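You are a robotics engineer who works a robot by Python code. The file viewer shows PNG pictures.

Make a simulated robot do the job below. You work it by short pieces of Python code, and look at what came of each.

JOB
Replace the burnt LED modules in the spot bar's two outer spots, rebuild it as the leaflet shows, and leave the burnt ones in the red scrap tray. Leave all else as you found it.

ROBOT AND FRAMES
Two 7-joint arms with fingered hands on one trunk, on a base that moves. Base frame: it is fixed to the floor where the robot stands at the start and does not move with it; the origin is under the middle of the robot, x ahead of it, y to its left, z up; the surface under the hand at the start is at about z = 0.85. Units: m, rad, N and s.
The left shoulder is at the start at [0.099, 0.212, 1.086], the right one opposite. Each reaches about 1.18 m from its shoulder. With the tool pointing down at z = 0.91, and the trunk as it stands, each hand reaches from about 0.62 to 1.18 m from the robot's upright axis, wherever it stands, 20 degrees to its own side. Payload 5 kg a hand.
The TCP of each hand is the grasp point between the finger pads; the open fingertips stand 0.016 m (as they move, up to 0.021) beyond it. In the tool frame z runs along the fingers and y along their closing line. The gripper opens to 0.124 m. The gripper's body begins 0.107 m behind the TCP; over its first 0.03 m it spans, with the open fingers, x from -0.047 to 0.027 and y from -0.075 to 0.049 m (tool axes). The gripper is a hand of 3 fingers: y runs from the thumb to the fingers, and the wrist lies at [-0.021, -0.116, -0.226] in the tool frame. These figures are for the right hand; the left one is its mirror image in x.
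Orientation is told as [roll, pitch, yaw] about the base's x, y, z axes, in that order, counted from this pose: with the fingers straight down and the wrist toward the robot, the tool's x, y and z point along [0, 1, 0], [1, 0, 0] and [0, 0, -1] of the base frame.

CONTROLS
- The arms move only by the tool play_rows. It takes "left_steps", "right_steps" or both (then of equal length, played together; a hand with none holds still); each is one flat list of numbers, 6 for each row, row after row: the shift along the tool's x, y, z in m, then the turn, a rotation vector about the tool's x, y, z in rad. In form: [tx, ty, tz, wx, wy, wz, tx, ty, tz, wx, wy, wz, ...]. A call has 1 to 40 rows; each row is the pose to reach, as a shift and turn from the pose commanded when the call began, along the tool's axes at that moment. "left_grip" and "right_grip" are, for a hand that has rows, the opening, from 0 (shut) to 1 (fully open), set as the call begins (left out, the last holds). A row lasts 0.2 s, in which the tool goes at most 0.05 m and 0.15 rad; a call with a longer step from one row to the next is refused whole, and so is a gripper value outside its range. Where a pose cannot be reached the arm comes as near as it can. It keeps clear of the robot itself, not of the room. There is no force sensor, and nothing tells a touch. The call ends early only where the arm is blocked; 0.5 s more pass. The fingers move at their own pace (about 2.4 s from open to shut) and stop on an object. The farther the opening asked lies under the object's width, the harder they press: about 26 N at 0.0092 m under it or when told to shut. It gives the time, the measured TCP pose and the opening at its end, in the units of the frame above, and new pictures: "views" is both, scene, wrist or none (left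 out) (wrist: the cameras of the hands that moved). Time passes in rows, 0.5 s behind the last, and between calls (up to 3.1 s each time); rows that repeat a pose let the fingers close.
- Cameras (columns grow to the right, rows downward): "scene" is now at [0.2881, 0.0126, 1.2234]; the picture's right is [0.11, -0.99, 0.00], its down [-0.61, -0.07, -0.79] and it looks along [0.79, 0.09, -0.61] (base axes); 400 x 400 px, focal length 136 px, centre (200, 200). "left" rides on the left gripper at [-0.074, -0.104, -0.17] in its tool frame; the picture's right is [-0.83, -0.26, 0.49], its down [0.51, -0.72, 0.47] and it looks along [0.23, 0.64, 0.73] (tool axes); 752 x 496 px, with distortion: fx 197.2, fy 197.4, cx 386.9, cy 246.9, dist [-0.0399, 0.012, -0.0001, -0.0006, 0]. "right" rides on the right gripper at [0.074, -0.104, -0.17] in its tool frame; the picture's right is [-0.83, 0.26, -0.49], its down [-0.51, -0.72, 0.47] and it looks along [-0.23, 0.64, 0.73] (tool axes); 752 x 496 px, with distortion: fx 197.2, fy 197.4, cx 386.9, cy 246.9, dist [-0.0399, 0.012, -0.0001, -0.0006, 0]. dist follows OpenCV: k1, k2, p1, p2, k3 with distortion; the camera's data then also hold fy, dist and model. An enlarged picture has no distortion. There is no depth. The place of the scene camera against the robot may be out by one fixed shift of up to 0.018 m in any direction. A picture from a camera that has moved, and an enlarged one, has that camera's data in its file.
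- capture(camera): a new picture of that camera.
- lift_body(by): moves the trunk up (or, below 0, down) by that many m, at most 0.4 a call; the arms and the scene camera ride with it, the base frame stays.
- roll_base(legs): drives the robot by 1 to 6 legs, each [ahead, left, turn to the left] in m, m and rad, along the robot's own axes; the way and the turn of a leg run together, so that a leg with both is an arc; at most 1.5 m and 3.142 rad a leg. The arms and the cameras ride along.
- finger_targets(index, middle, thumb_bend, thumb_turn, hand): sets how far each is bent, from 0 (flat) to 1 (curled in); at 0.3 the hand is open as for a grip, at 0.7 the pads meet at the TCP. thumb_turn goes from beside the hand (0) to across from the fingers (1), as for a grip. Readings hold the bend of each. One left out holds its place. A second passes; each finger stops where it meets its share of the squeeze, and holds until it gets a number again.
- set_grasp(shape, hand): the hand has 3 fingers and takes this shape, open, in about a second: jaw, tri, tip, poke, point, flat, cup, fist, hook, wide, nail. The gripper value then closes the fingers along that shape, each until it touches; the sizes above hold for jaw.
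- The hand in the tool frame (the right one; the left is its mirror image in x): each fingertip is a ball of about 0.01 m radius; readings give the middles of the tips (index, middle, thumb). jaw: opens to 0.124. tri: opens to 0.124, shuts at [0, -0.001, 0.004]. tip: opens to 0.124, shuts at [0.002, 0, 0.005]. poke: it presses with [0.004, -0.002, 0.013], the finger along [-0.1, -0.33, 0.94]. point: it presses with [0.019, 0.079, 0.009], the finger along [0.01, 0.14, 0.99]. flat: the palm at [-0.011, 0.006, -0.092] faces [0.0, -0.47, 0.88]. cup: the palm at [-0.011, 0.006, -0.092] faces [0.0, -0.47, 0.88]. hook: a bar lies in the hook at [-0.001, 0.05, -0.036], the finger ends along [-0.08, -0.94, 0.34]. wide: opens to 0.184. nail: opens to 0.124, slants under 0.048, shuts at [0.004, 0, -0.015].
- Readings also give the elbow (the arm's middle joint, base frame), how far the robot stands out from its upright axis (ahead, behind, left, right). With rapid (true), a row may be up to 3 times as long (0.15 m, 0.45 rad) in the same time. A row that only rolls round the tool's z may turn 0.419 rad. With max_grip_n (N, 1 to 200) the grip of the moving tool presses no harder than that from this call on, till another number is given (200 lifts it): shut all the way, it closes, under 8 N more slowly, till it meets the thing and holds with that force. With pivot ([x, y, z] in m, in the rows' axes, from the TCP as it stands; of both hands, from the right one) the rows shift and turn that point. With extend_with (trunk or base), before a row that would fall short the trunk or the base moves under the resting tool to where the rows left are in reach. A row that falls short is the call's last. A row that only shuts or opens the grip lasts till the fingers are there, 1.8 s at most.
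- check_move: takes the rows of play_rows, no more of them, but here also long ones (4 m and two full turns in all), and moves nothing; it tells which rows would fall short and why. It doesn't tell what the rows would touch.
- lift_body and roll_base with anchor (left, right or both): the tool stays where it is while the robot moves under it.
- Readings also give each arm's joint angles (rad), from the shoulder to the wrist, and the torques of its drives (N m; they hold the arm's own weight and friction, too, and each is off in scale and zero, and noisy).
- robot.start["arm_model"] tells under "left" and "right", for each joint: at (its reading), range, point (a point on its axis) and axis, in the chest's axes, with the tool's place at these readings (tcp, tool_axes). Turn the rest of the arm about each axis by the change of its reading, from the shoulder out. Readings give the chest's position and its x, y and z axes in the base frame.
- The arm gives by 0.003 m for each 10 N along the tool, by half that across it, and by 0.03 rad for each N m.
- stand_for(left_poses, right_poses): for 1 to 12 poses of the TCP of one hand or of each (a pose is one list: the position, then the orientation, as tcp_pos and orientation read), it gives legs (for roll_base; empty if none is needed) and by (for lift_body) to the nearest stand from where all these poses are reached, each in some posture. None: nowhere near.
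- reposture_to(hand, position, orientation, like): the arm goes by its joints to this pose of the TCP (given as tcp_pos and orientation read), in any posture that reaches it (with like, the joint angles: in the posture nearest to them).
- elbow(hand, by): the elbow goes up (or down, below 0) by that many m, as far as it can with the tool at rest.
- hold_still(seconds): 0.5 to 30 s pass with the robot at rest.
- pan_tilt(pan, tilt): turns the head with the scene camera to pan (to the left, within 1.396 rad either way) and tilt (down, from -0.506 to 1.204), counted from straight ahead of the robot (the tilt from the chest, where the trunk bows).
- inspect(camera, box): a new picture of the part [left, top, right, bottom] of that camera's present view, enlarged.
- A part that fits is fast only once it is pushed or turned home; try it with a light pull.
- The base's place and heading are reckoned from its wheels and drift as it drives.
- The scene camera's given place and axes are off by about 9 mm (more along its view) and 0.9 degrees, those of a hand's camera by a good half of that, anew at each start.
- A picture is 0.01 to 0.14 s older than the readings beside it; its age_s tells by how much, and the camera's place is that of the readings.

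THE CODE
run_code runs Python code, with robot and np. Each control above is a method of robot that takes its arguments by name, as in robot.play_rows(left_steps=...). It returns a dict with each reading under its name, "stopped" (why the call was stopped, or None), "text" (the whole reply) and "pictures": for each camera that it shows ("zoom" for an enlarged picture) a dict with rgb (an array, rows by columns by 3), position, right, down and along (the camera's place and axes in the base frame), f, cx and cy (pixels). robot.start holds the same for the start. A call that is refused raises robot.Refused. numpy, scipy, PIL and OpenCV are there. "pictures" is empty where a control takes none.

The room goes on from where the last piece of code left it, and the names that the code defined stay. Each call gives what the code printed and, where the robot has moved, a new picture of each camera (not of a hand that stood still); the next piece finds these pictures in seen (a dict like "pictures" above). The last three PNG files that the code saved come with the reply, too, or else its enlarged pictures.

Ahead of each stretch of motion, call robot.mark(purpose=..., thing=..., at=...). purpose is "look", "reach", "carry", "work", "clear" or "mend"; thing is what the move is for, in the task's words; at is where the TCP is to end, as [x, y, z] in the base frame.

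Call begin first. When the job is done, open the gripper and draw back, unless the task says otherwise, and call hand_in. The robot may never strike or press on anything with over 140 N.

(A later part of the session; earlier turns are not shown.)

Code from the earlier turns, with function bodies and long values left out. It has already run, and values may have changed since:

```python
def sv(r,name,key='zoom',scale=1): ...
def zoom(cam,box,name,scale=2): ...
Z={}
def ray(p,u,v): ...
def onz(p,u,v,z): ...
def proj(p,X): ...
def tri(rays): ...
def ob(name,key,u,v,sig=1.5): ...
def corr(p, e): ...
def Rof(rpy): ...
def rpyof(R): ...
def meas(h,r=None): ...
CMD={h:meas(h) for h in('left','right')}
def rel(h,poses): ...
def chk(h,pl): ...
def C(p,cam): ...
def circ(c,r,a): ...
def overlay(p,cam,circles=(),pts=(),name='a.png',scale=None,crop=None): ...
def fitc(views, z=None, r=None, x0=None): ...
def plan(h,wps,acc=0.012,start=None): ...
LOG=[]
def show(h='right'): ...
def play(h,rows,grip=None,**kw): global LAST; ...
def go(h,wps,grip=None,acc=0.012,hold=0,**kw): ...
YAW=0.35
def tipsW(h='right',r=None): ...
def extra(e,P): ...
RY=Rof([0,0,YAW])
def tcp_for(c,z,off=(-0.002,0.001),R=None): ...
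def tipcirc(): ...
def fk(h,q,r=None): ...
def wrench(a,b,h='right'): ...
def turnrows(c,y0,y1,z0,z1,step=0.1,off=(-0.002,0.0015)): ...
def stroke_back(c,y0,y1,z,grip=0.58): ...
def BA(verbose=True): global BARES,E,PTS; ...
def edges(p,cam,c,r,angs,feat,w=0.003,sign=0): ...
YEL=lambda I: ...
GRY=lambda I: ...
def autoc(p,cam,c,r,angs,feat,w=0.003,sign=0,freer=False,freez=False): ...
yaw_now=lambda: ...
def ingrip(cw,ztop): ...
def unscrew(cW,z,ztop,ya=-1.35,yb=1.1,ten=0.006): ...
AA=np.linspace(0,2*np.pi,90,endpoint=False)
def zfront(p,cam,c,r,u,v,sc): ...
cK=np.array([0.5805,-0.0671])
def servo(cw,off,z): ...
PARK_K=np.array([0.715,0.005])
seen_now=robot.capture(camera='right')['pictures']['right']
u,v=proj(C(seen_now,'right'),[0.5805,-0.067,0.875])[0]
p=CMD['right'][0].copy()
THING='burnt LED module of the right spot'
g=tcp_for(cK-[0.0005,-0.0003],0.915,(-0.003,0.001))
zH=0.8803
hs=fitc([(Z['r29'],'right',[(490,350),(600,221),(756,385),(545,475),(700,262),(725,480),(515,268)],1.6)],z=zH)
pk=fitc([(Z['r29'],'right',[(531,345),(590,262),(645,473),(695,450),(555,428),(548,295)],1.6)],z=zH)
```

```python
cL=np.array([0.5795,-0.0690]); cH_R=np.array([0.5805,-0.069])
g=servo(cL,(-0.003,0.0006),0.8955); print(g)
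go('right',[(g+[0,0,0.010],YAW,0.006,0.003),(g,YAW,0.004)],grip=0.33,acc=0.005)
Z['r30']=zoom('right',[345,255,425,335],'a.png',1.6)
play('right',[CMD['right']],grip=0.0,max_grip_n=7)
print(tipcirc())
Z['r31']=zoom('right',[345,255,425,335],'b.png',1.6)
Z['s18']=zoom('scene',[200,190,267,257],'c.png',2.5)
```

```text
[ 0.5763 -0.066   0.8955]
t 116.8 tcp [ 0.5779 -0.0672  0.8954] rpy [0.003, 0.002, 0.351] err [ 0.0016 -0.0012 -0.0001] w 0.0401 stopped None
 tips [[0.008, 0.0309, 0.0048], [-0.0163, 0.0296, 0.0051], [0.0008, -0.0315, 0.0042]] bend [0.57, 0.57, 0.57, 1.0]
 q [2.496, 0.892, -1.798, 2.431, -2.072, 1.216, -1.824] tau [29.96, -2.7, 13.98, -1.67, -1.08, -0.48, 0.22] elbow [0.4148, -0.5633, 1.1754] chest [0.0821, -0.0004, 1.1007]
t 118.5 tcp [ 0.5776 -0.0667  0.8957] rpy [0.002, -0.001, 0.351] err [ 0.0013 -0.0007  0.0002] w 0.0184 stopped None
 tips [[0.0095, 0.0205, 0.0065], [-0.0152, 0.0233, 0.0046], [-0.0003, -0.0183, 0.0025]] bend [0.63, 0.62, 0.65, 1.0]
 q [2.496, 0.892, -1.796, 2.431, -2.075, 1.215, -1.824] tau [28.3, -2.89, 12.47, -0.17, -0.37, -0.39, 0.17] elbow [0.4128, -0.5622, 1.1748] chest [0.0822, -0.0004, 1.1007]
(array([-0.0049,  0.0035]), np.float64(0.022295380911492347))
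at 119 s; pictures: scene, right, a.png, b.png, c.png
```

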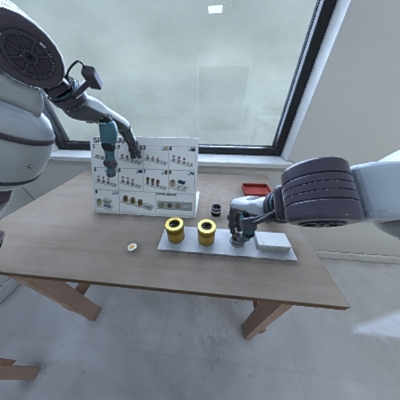

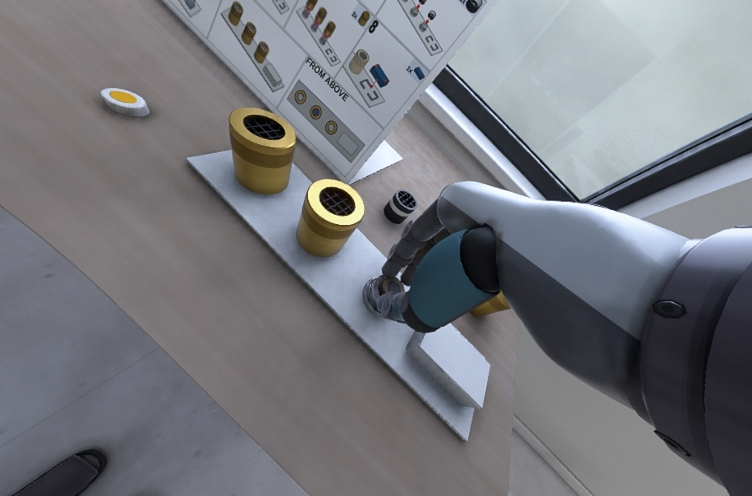

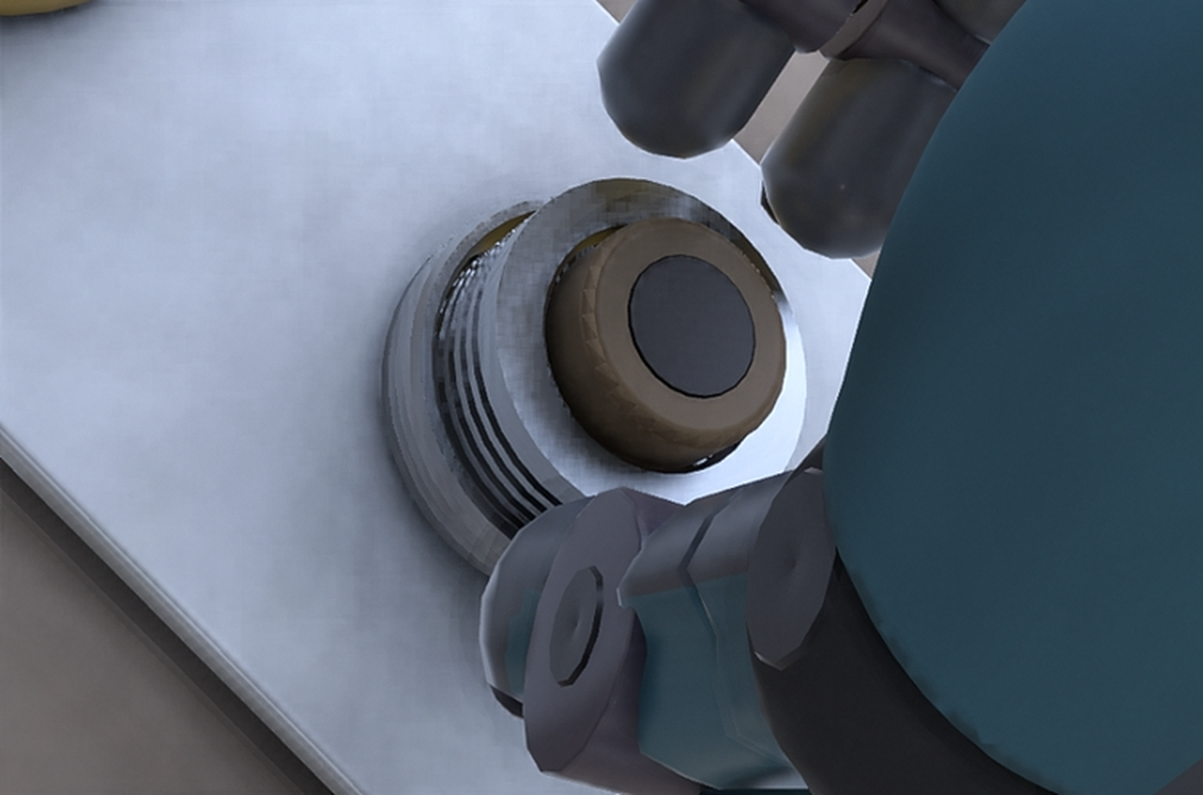

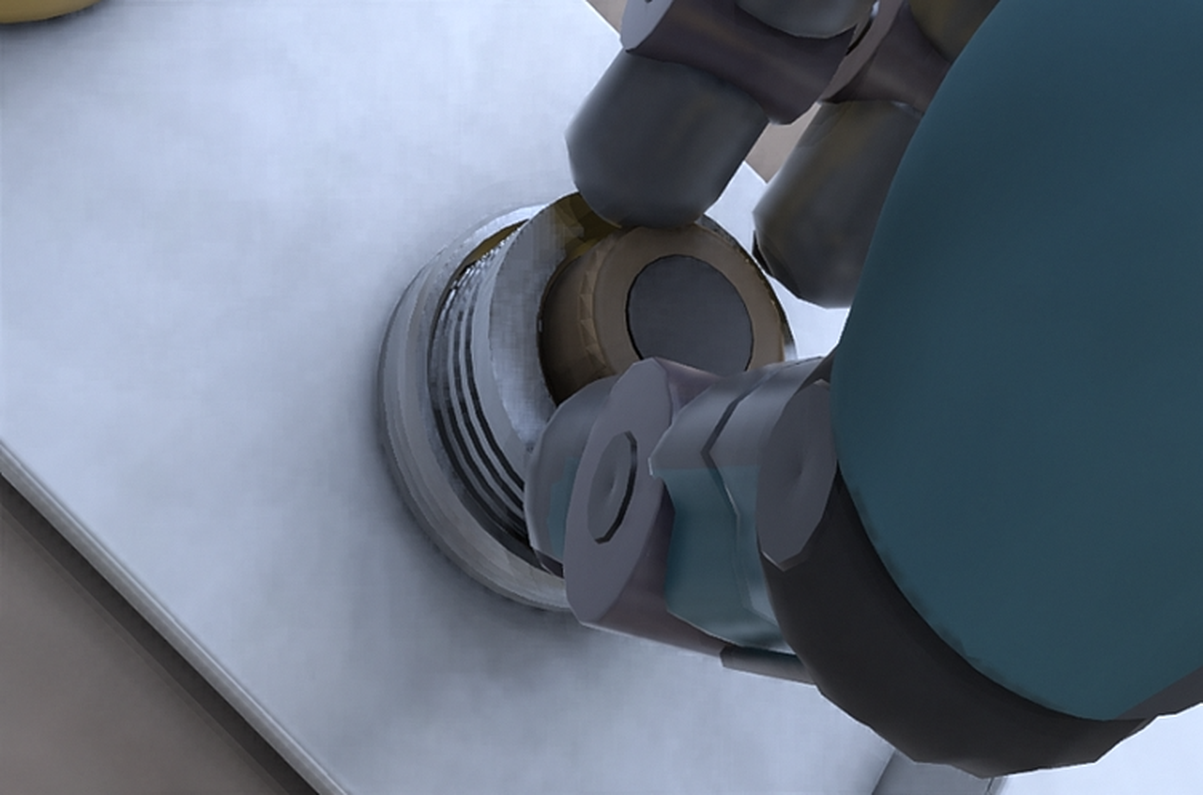

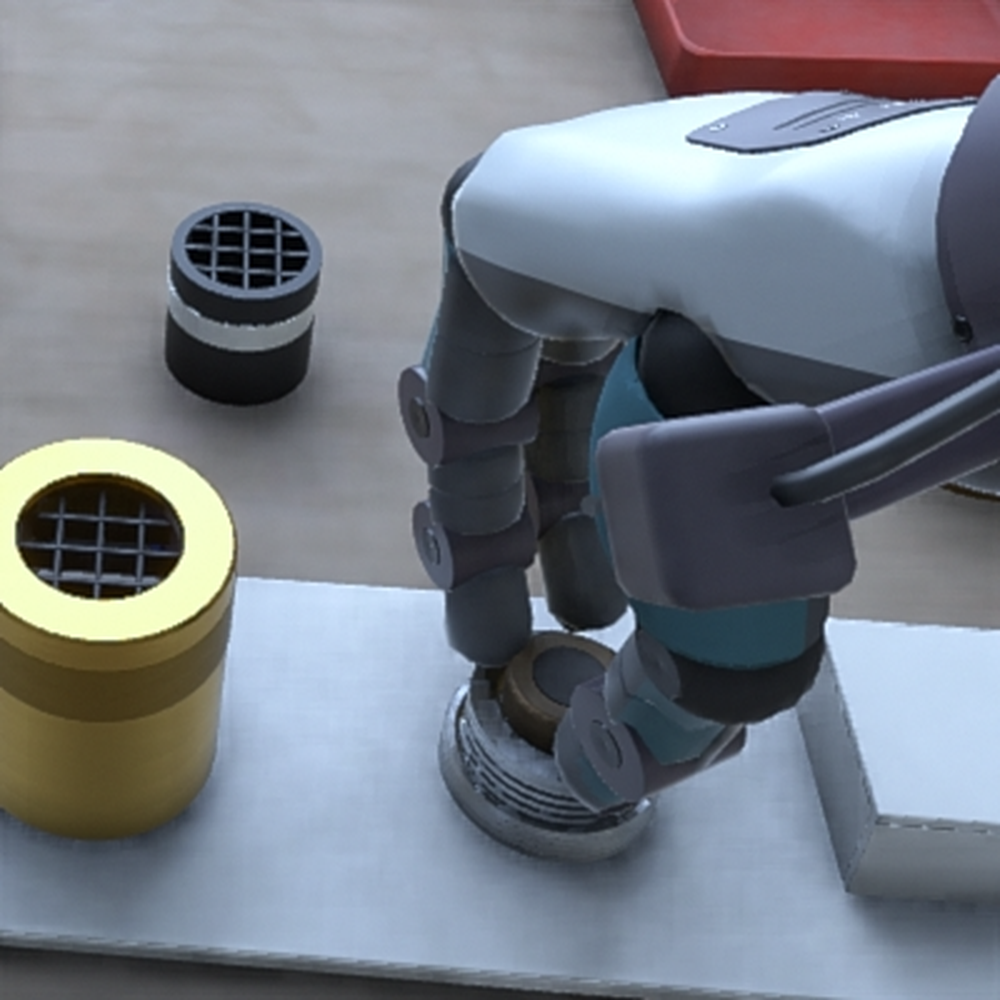

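```python
p=CMD['right'][0].copy()
play('right',[(p+[0,0,dz],RY) for dz in (0.0006,0.0012,0.0018,0.002,0.002,0.002)],grip=0.0,max_grip_n=7)
print(tipcirc())
Z['r31']=zoom('right',[345,255,425,335],'b.png',1.6)
Z['s18']=zoom('scene',[215,210,265,260],'c.png',2.5)
```

```text
t 119.8 tcp [ 0.5779 -0.0665  0.8969] rpy [0.002, 0.0, 0.353] err [ 0.0016 -0.0005 -0.0006] w 0.0185 stopped None
 tips [[0.0095, 0.0205, 0.0065], [-0.0152, 0.0233, 0.0046], [-0.0003, -0.0183, 0.0025]] bend [0.63, 0.62, 0.65, 1.0]
 q [2.498, 0.892, -1.794, 2.431, -2.07, 1.216, -1.826] tau [29.21, -3.74, 13.28, -0.37, -0.38, -0.4, 0.13] elbow [0.4162, -0.5619, 1.1766] chest [0.0823, -0.0003, 1.1007]
(array([-0.0049,  0.0035]), np.float64(0.022295380911492347))
at 120 s; pictures: scene, b.png, c.png
```

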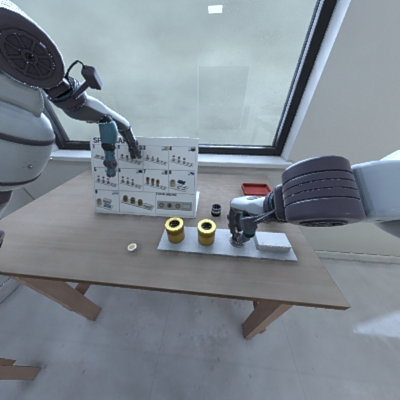

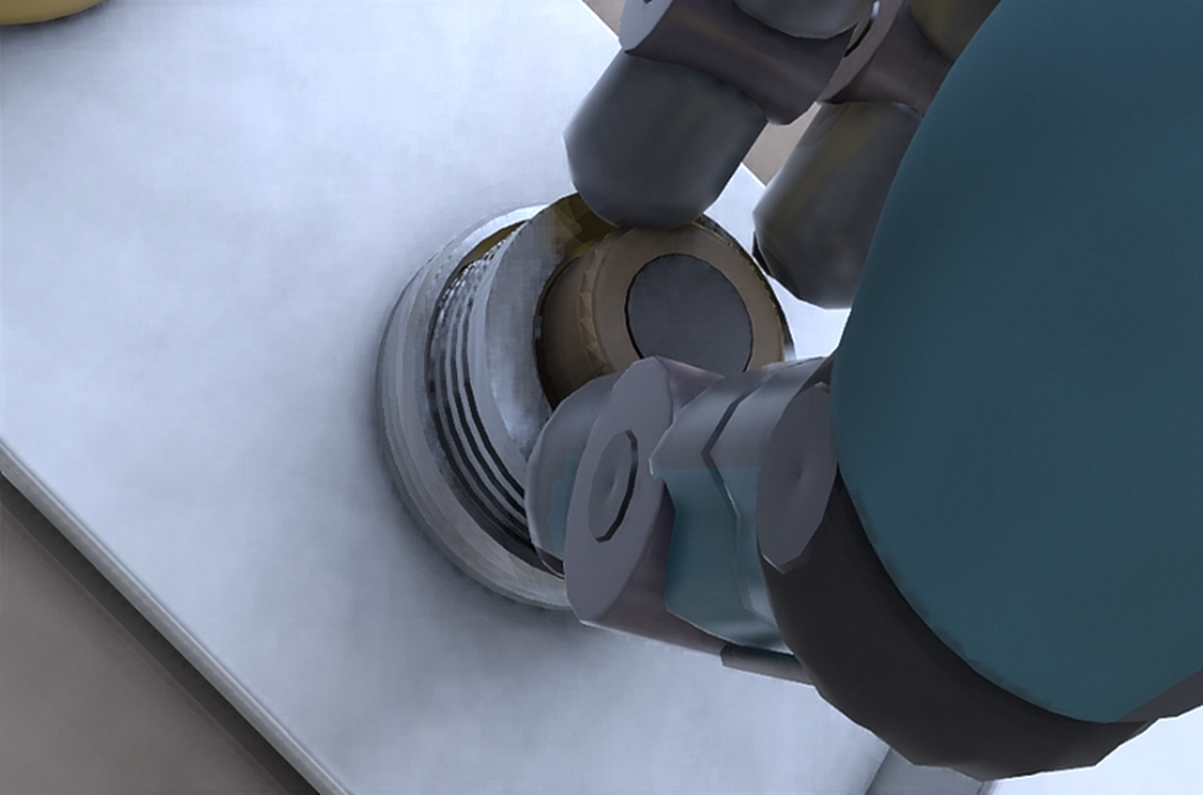

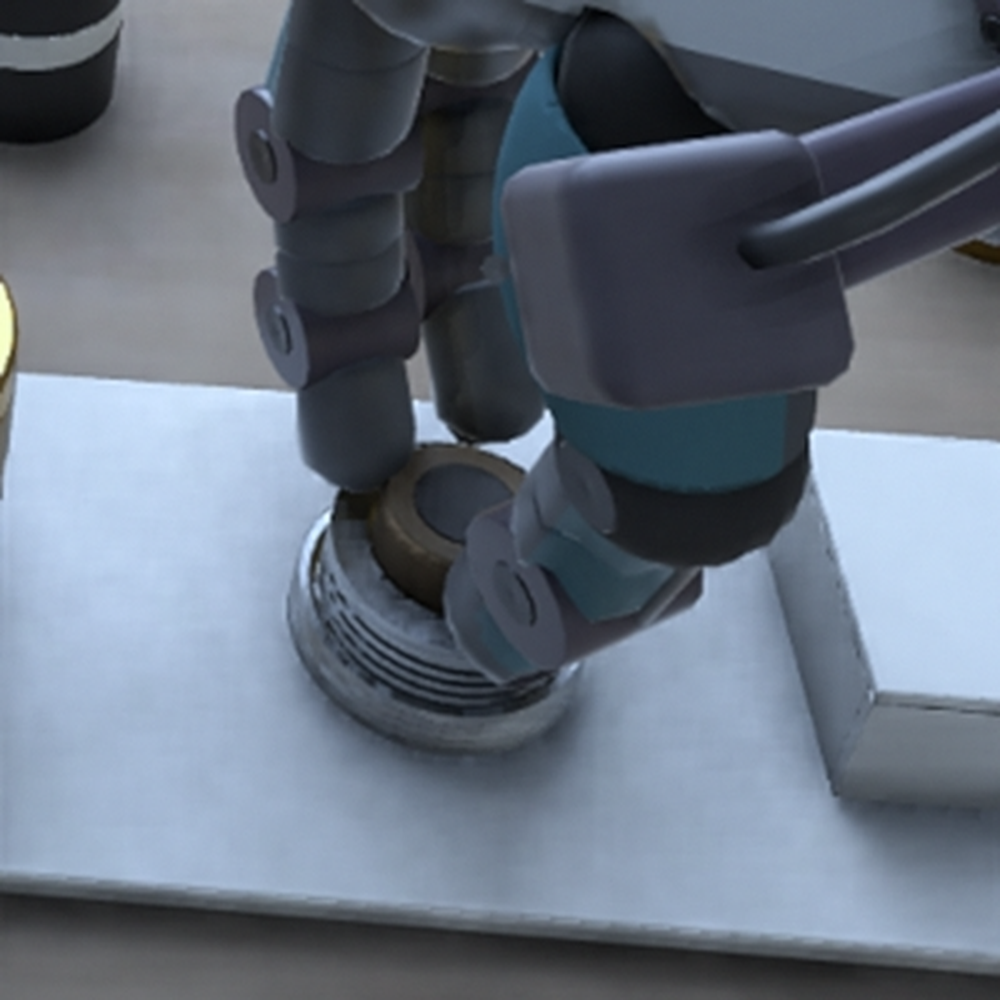

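```python
robot.mark(purpose='carry',thing=THING,at=[0.90,-0.22,0.875])
p=CMD['right'][0].copy()
play('right',[(p+[0,0,dz],RY) for dz in (0.001,0.002,0.003,0.004)])
print(tipcirc())
Z['r32']=zoom('right',[345,255,425,335],'b.png',1.6)
Z['s18']=zoom('scene',[215,210,265,260],'c.png',2.5)
```

```text
t 121.1 tcp [ 0.5766 -0.0657  0.9013] rpy [0.002, 0.002, 0.355] err [ 0.0003  0.0003 -0.0002] w 0.0163 stopped None
 tips [[0.0094, 0.014, 0.0042], [-0.016, 0.021, 0.0046], [0.0007, -0.0135, 0.003]] bend [0.68, 0.63, 0.65, 1.0]
 q [2.538, 0.89, -1.808, 2.431, -2.042, 1.21, -1.824] tau [29.66, -3.88, 13.44, -2.21, -0.91, -0.2, 0.13] elbow [0.4127, -0.5615, 1.1823] chest [0.0843, -0.0003, 1.0947]
(array([-0.007 ,  0.0041]), np.float64(0.019178153853275332))
at 121 s; pictures: scene, right, b.png, c.png
```

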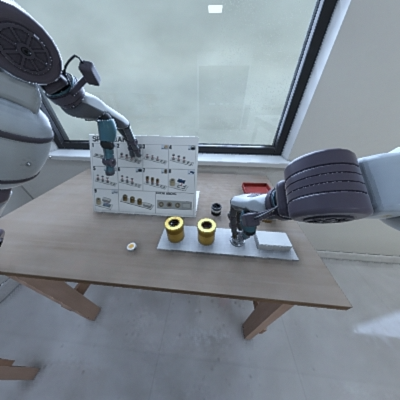

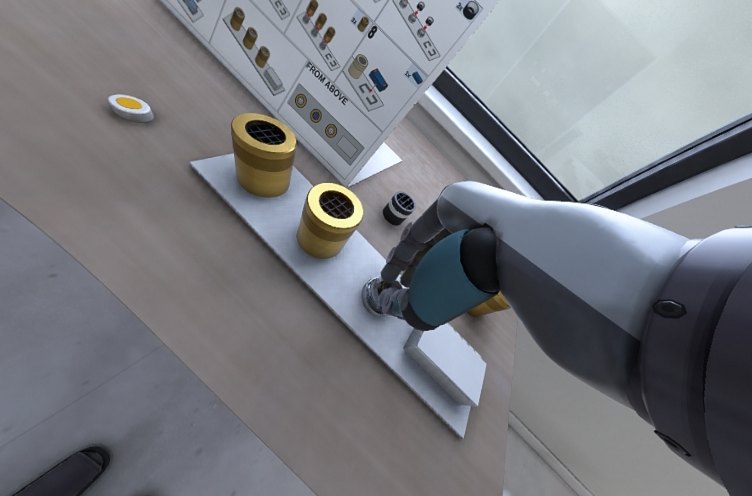

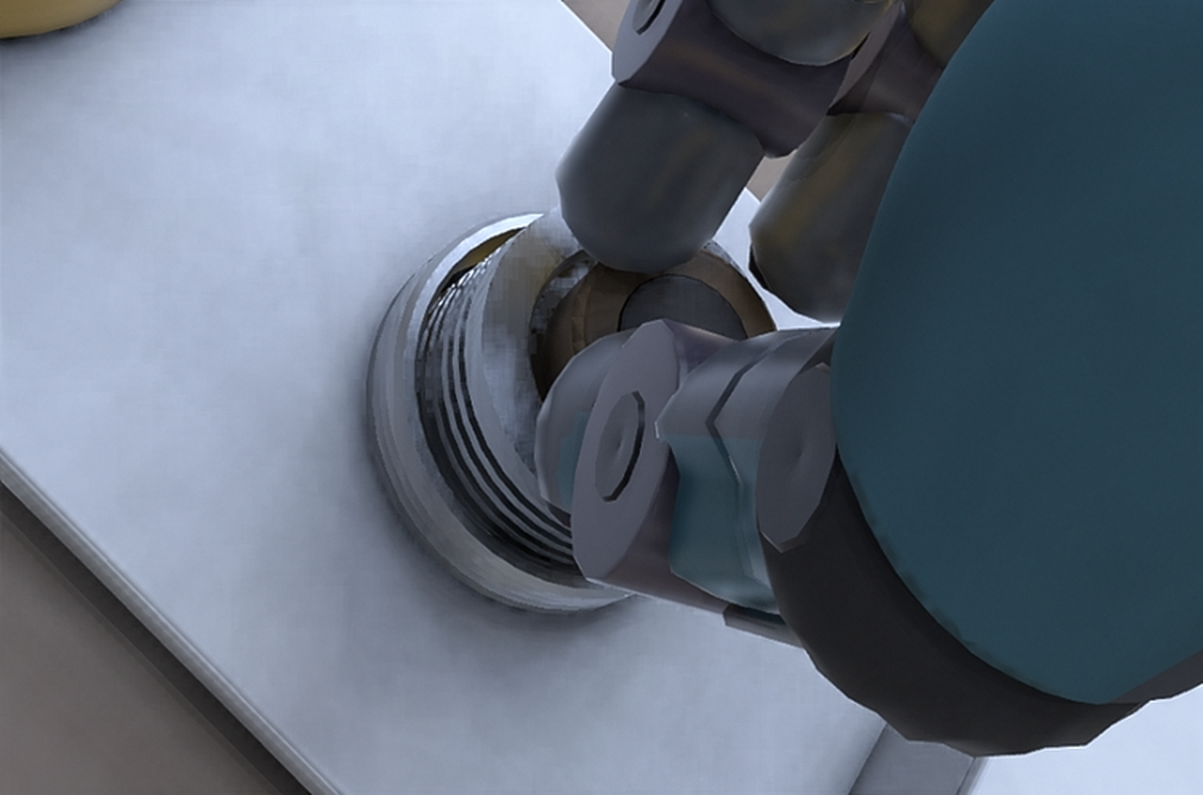

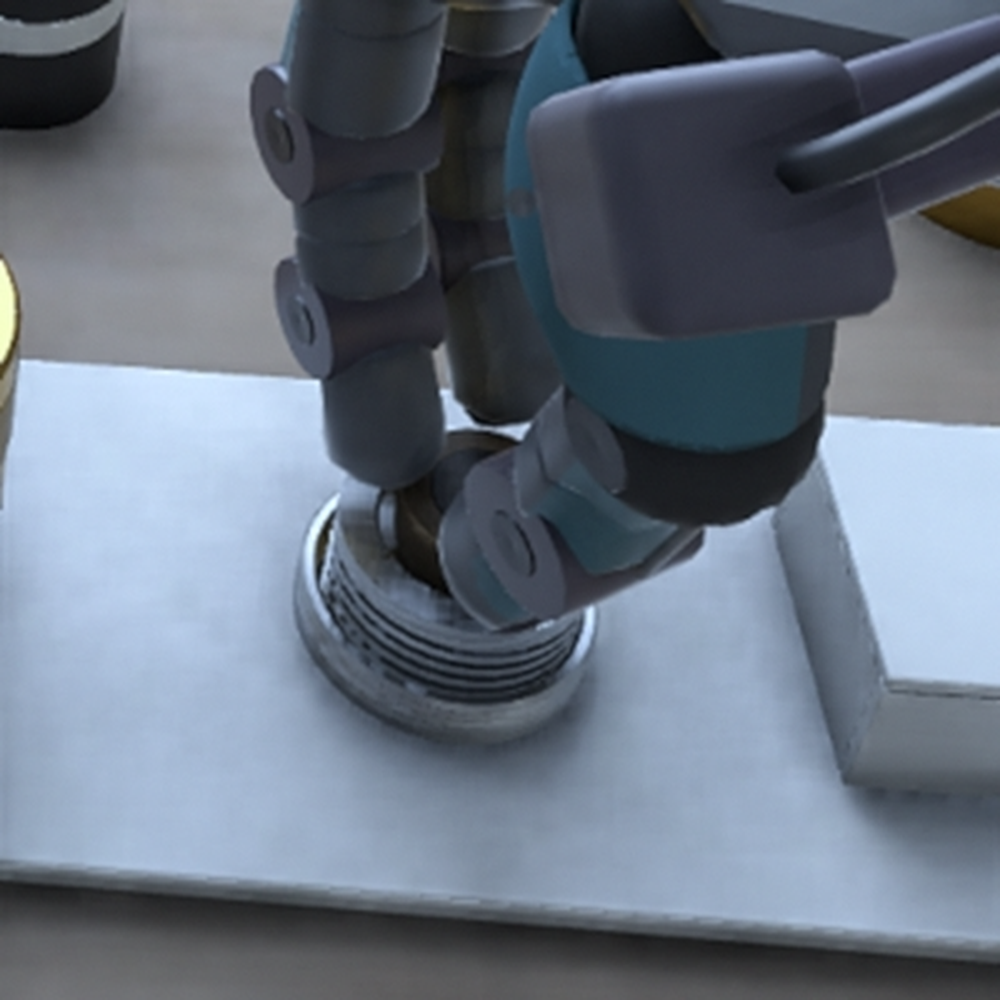

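```python
robot.mark(purpose='mend',thing=THING,at=[0.578,-0.067,0.912])
p=CMD['right'][0].copy()
go('right',[(np.r_[p[:2],0.912],YAW,0.006)],grip=0.3,acc=0.005)
LAST=robot.set_grasp(shape='nail',hand='right'); show()
play('right',[CMD['right']],grip=0.30)
Z['r33']=zoom('right',[335,245,435,345],'a.png',1.6)
Z['s19']=zoom('scene',[205,195,272,262],'b.png',2.5)
Z['l7']=zoom('left',[640,180,751,330],'c.png',1.6)
```

```text
t 122.0 tcp [ 0.578  -0.0671  0.9112] rpy [0.002, 0.0, 0.355] err [ 0.0017 -0.0011 -0.0008] w 0.0364 stopped None
 tips [[0.0079, 0.0276, 0.0048], [-0.016, 0.0281, 0.0044], [0.0004, -0.0291, 0.0036]] bend [0.58, 0.58, 0.58, 1.0]
 q [2.552, 0.89, -1.792, 2.429, -2.014, 1.216, -1.834] tau [29.72, -4.36, 13.83, -2.7, -0.95, -0.38, 0.15] elbow [0.4091, -0.5608, 1.1875] chest [0.0842, -0.0005, 1.0947]
t 122.9 tcp [ 0.5779 -0.0671  0.911 ] rpy [0.002, 0.002, 0.353] err [ 0.0016 -0.0011 -0.001 ] w 0.1214 stopped None
 tips [[0.0014, 0.0697, 0.0041], [-0.0137, -0.0032, -0.0541], [0.0003, -0.0719, 0.0019]] bend [0.31, 0.92, 0.3, 0.97]
 q [2.552, 0.89, -1.794, 2.429, -2.014, 1.216, -1.834] tau [29.6, -4.2, 13.88, -2.54, -0.99, -0.5, 0.16] elbow [0.4091, -0.5608, 1.1875] chest [0.0842, -0.0005, 1.0947]
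t 125.2 tcp [ 0.5779 -0.0671  0.9109] rpy [0.002, 0.002, 0.355] err [ 0.0016 -0.0011 -0.0011] w 0.0378 stopped None
 tips [[0.0035, 0.0278, -0.0151], [-0.0123, -0.0054, -0.0568], [0.0033, -0.0312, -0.0158]] bend [0.7, 0.93, 0.5, 1.0]
 q [2.552, 0.89, -1.794, 2.429, -2.014, 1.216, -1.834] tau [29.54, -4.34, 14.06, -2.48, -0.95, -0.44, 0.15] elbow [0.4091, -0.5608, 1.1875] chest [0.0842, -0.0005, 1.0947]
at 125 s; pictures: scene, right, a.png, b.png, c.png
```

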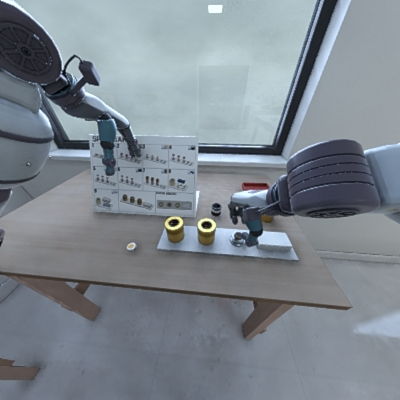

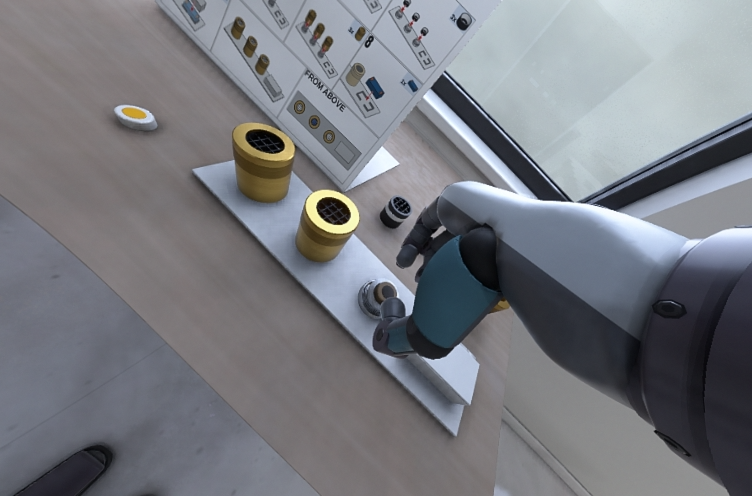

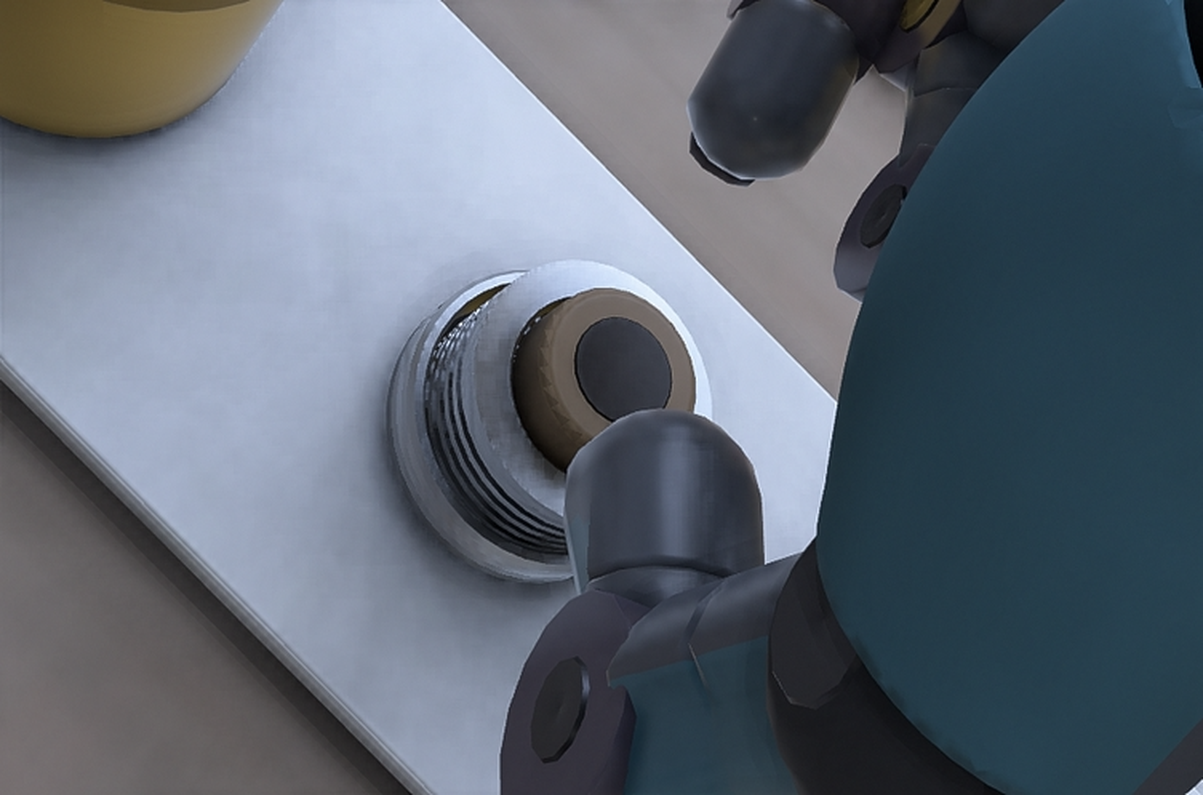

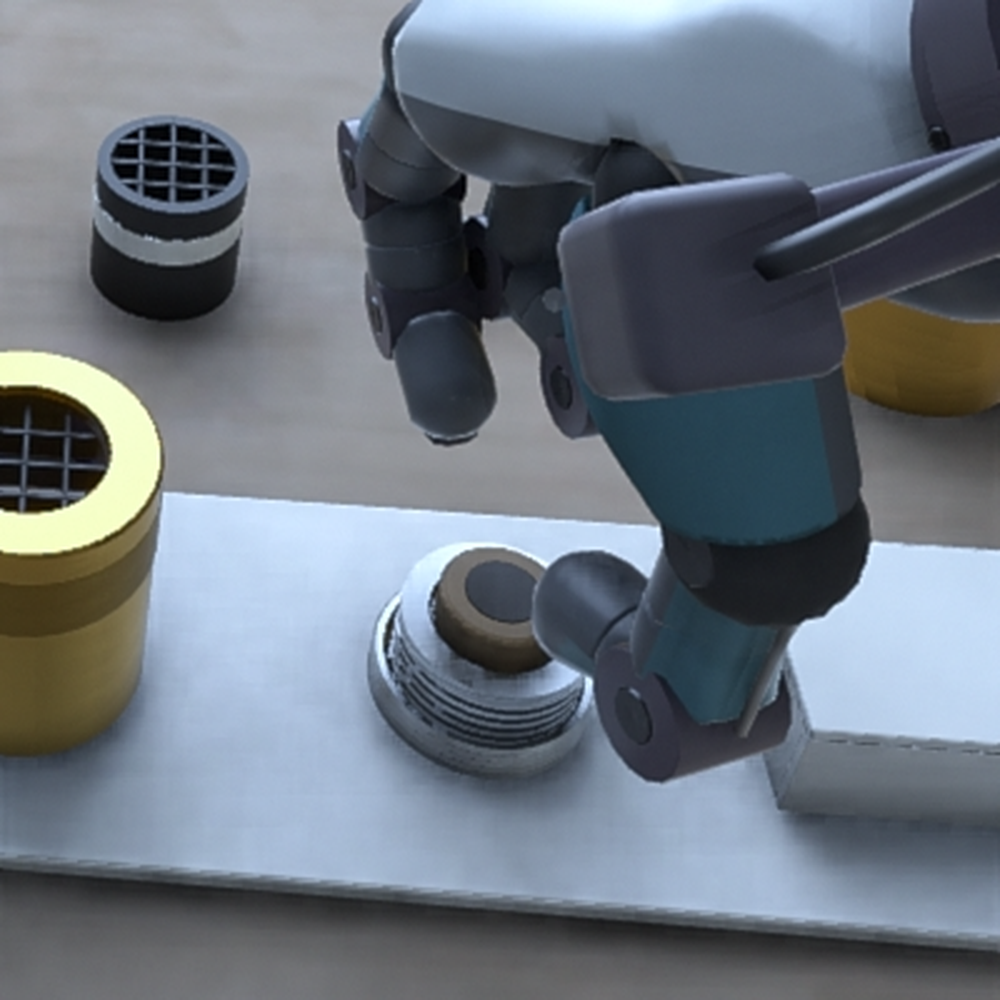

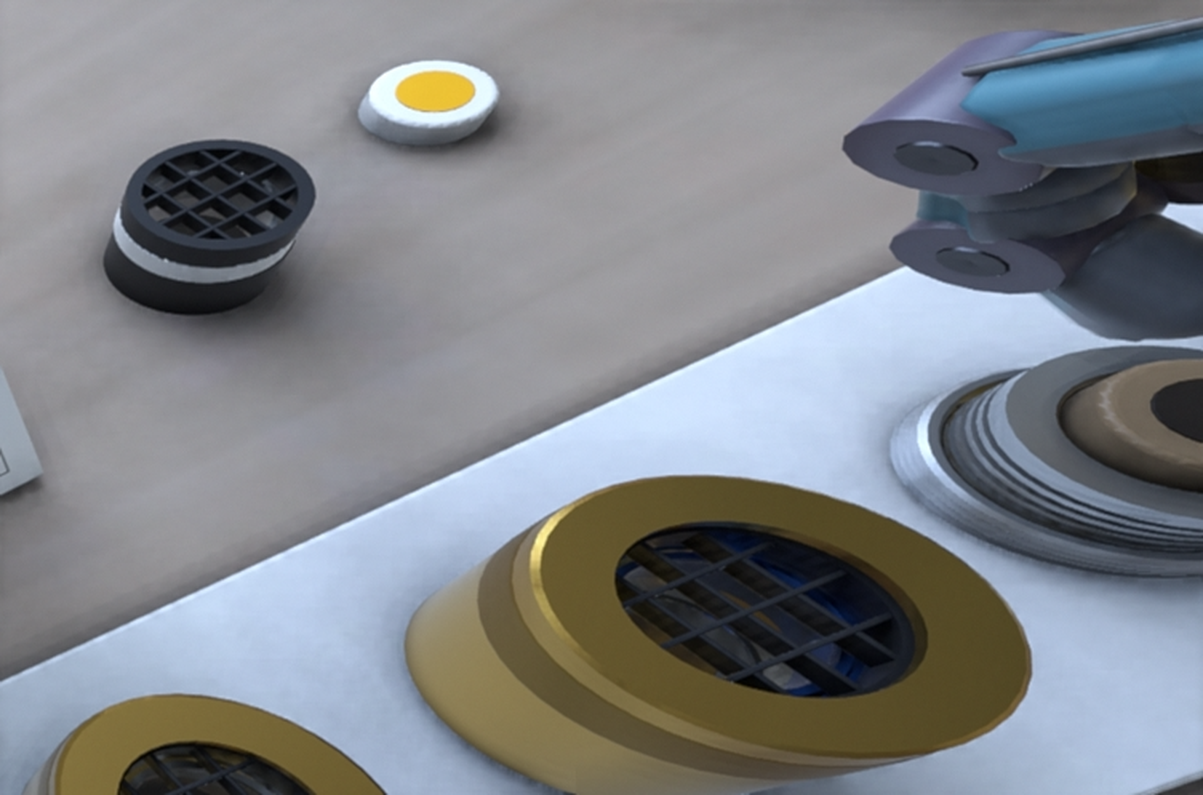

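```python
pm,Rm=meas('right')
tool=lambda X:Rm.T@(X-pm)
X,e=tri([ray(C(Z['r33'],'right'),716/1.6,171/1.6),ray(C(Z['s19'],'scene'),452/2.5,443/2.5)]);print('nail',tool(X),e)
X,e=tri([ray(C(Z['r33'],'right'),757/1.6,113/1.6),ray(C(Z['s19'],'scene'),451/2.5,393/2.5)]);print('index ball',tool(X),e)
X,e=tri([ray(C(Z['r33'],'right'),665/1.6,497/1.6),ray(C(Z['s19'],'scene'),587/2.5,604/2.5)]);print('thumb ball',tool(X),e)
c,r,res,n=autoc(Z['r33'],'right',[0.5795,-0.069,0.8885],0.008,AA,YEL,0.003,1);print(c,res,tool(c))
hs=fitc([(Z['r33'],'right',[(470,370),(570,260),(710,400),(520,485),(665,300),(497,295)],1.6)],r=0.02,x0=[0,0,0.88]);print('heat sink top',hs,tool(hs[0][:3]))
overlay(Z['r33'],'right',[np.r_[c,0.008],np.r_[c[:2],0.887,0.013],hs[0]],pts=list(tipsW()),name='a.png')
overlay(Z['s19'],'scene',[np.r_[c,0.008],np.r_[c[:2],0.887,0.013],hs[0]],pts=list(tipsW()),name='b.png')
```

```text
nail [-0.0018  0.0322  0.0089] [0.00032350051967855974, 0.0003235005196784927]
index ball [ 0.0027  0.0303 -0.0096] [0.00021231807598292145, 0.0002123180759830934]
thumb ball [ 0.0055 -0.0313 -0.0171] [0.0007506350715474873, 0.0007506350715475314]
[ 0.5807 -0.0686  0.8885] 4.6231391873331404e-05 [-0.0024  0.0021  0.0224]
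heat sink top (array([ 0.5794, -0.068 ,  0.882 ,  0.02  ]), 0.000163283586649804) [-0.0014  0.0012  0.0289]
at 125 s; pictures: a.png, b.png
```

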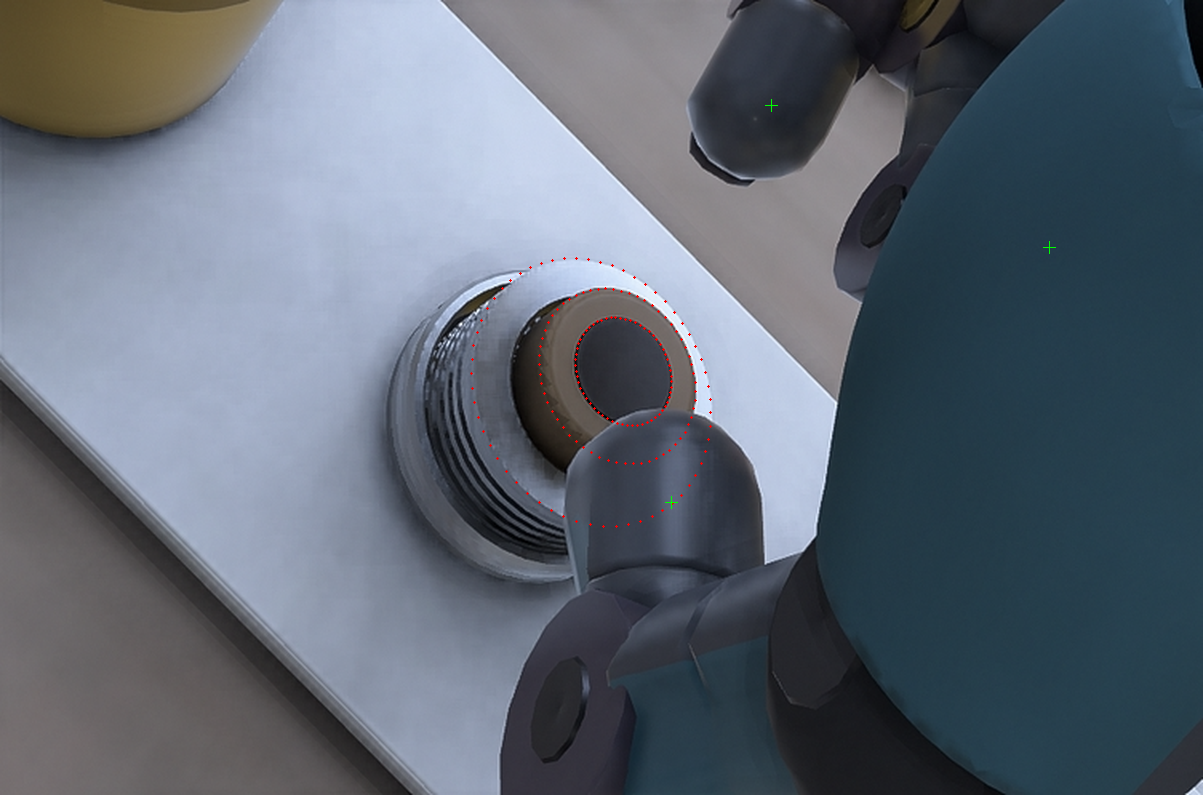

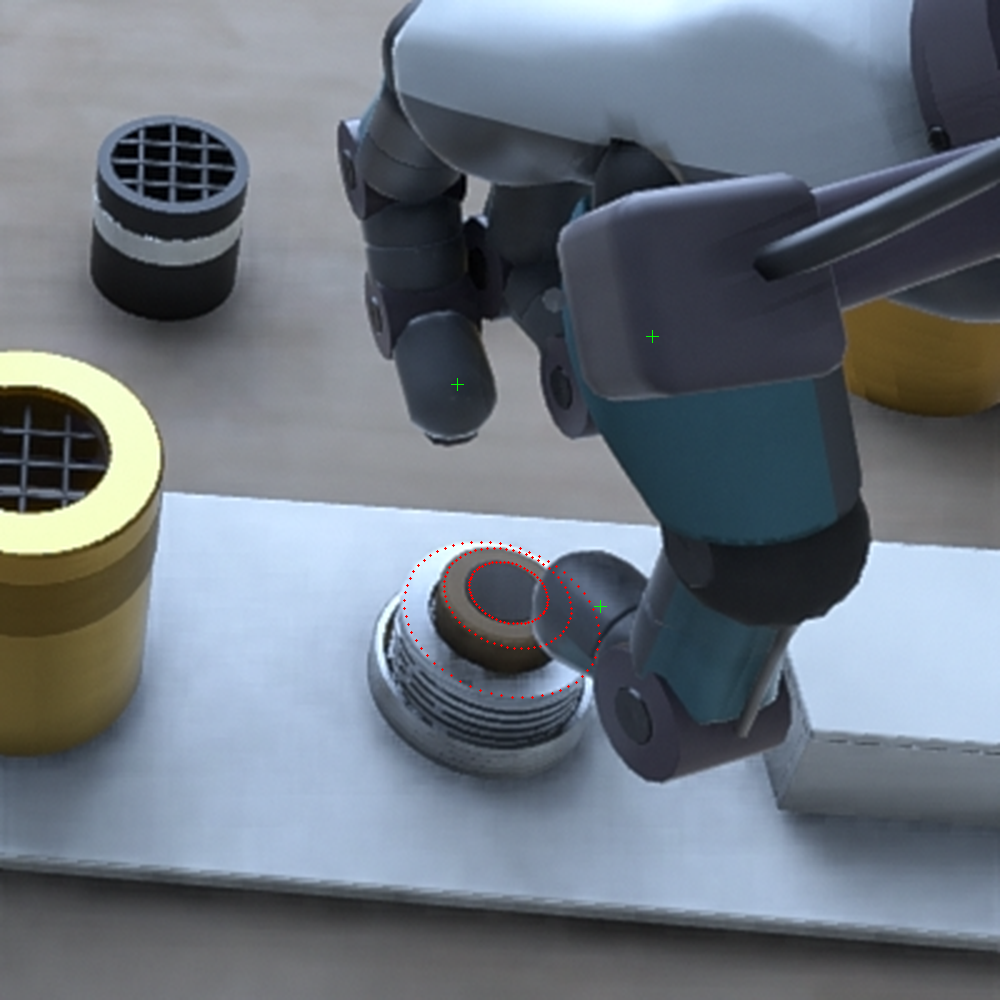

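```python
OFFN=(0.0034,-0.0011)
cL=np.array([0.5805,-0.0685])
g=servo(cL,OFFN,0.8762); print(g)
robot.mark(purpose='reach',thing=THING,at=list(g))
go('right',[(g+[0,0,0.016],YAW,0.01,0.005),(g,YAW,0.004)],grip=0.24,acc=0.005)
print(wrench(LOG[-2],LOG[-1]))
Z['r34']=zoom('right',[345,245,435,335],'a.png',1.6)
Z['s20']=zoom('scene',[215,210,265,260],'b.png',2.5)
Z['l7']=zoom('left',[690,220,751,300],'c.png',1.6)
```

```text
[ 0.5811 -0.0702  0.8762]
t 127.2 tcp [ 0.5821 -0.0713  0.8762] rpy [0.002, 0.002, 0.355] err [ 0.001  -0.0011  0.    ] w 0.0305 stopped None
 tips [[0.0034, 0.0247, -0.0144], [-0.0134, -0.0037, -0.0569], [0.0033, -0.0264, -0.0181]] bend [0.71, 0.93, 0.5, 1.0]
 q [2.485, 0.899, -1.822, 2.428, -2.108, 1.197, -1.824] tau [29.85, -3.48, 14.06, -1.2, -0.95, -0.5, 0.16] elbow [0.4148, -0.5658, 1.1642] chest [0.0843, -0.0005, 1.0946]
[-3.3433 -3.075   0.3068  0.7254 -0.723   0.1332]
at 127 s; pictures: scene, right, a.png, b.png, c.png
```

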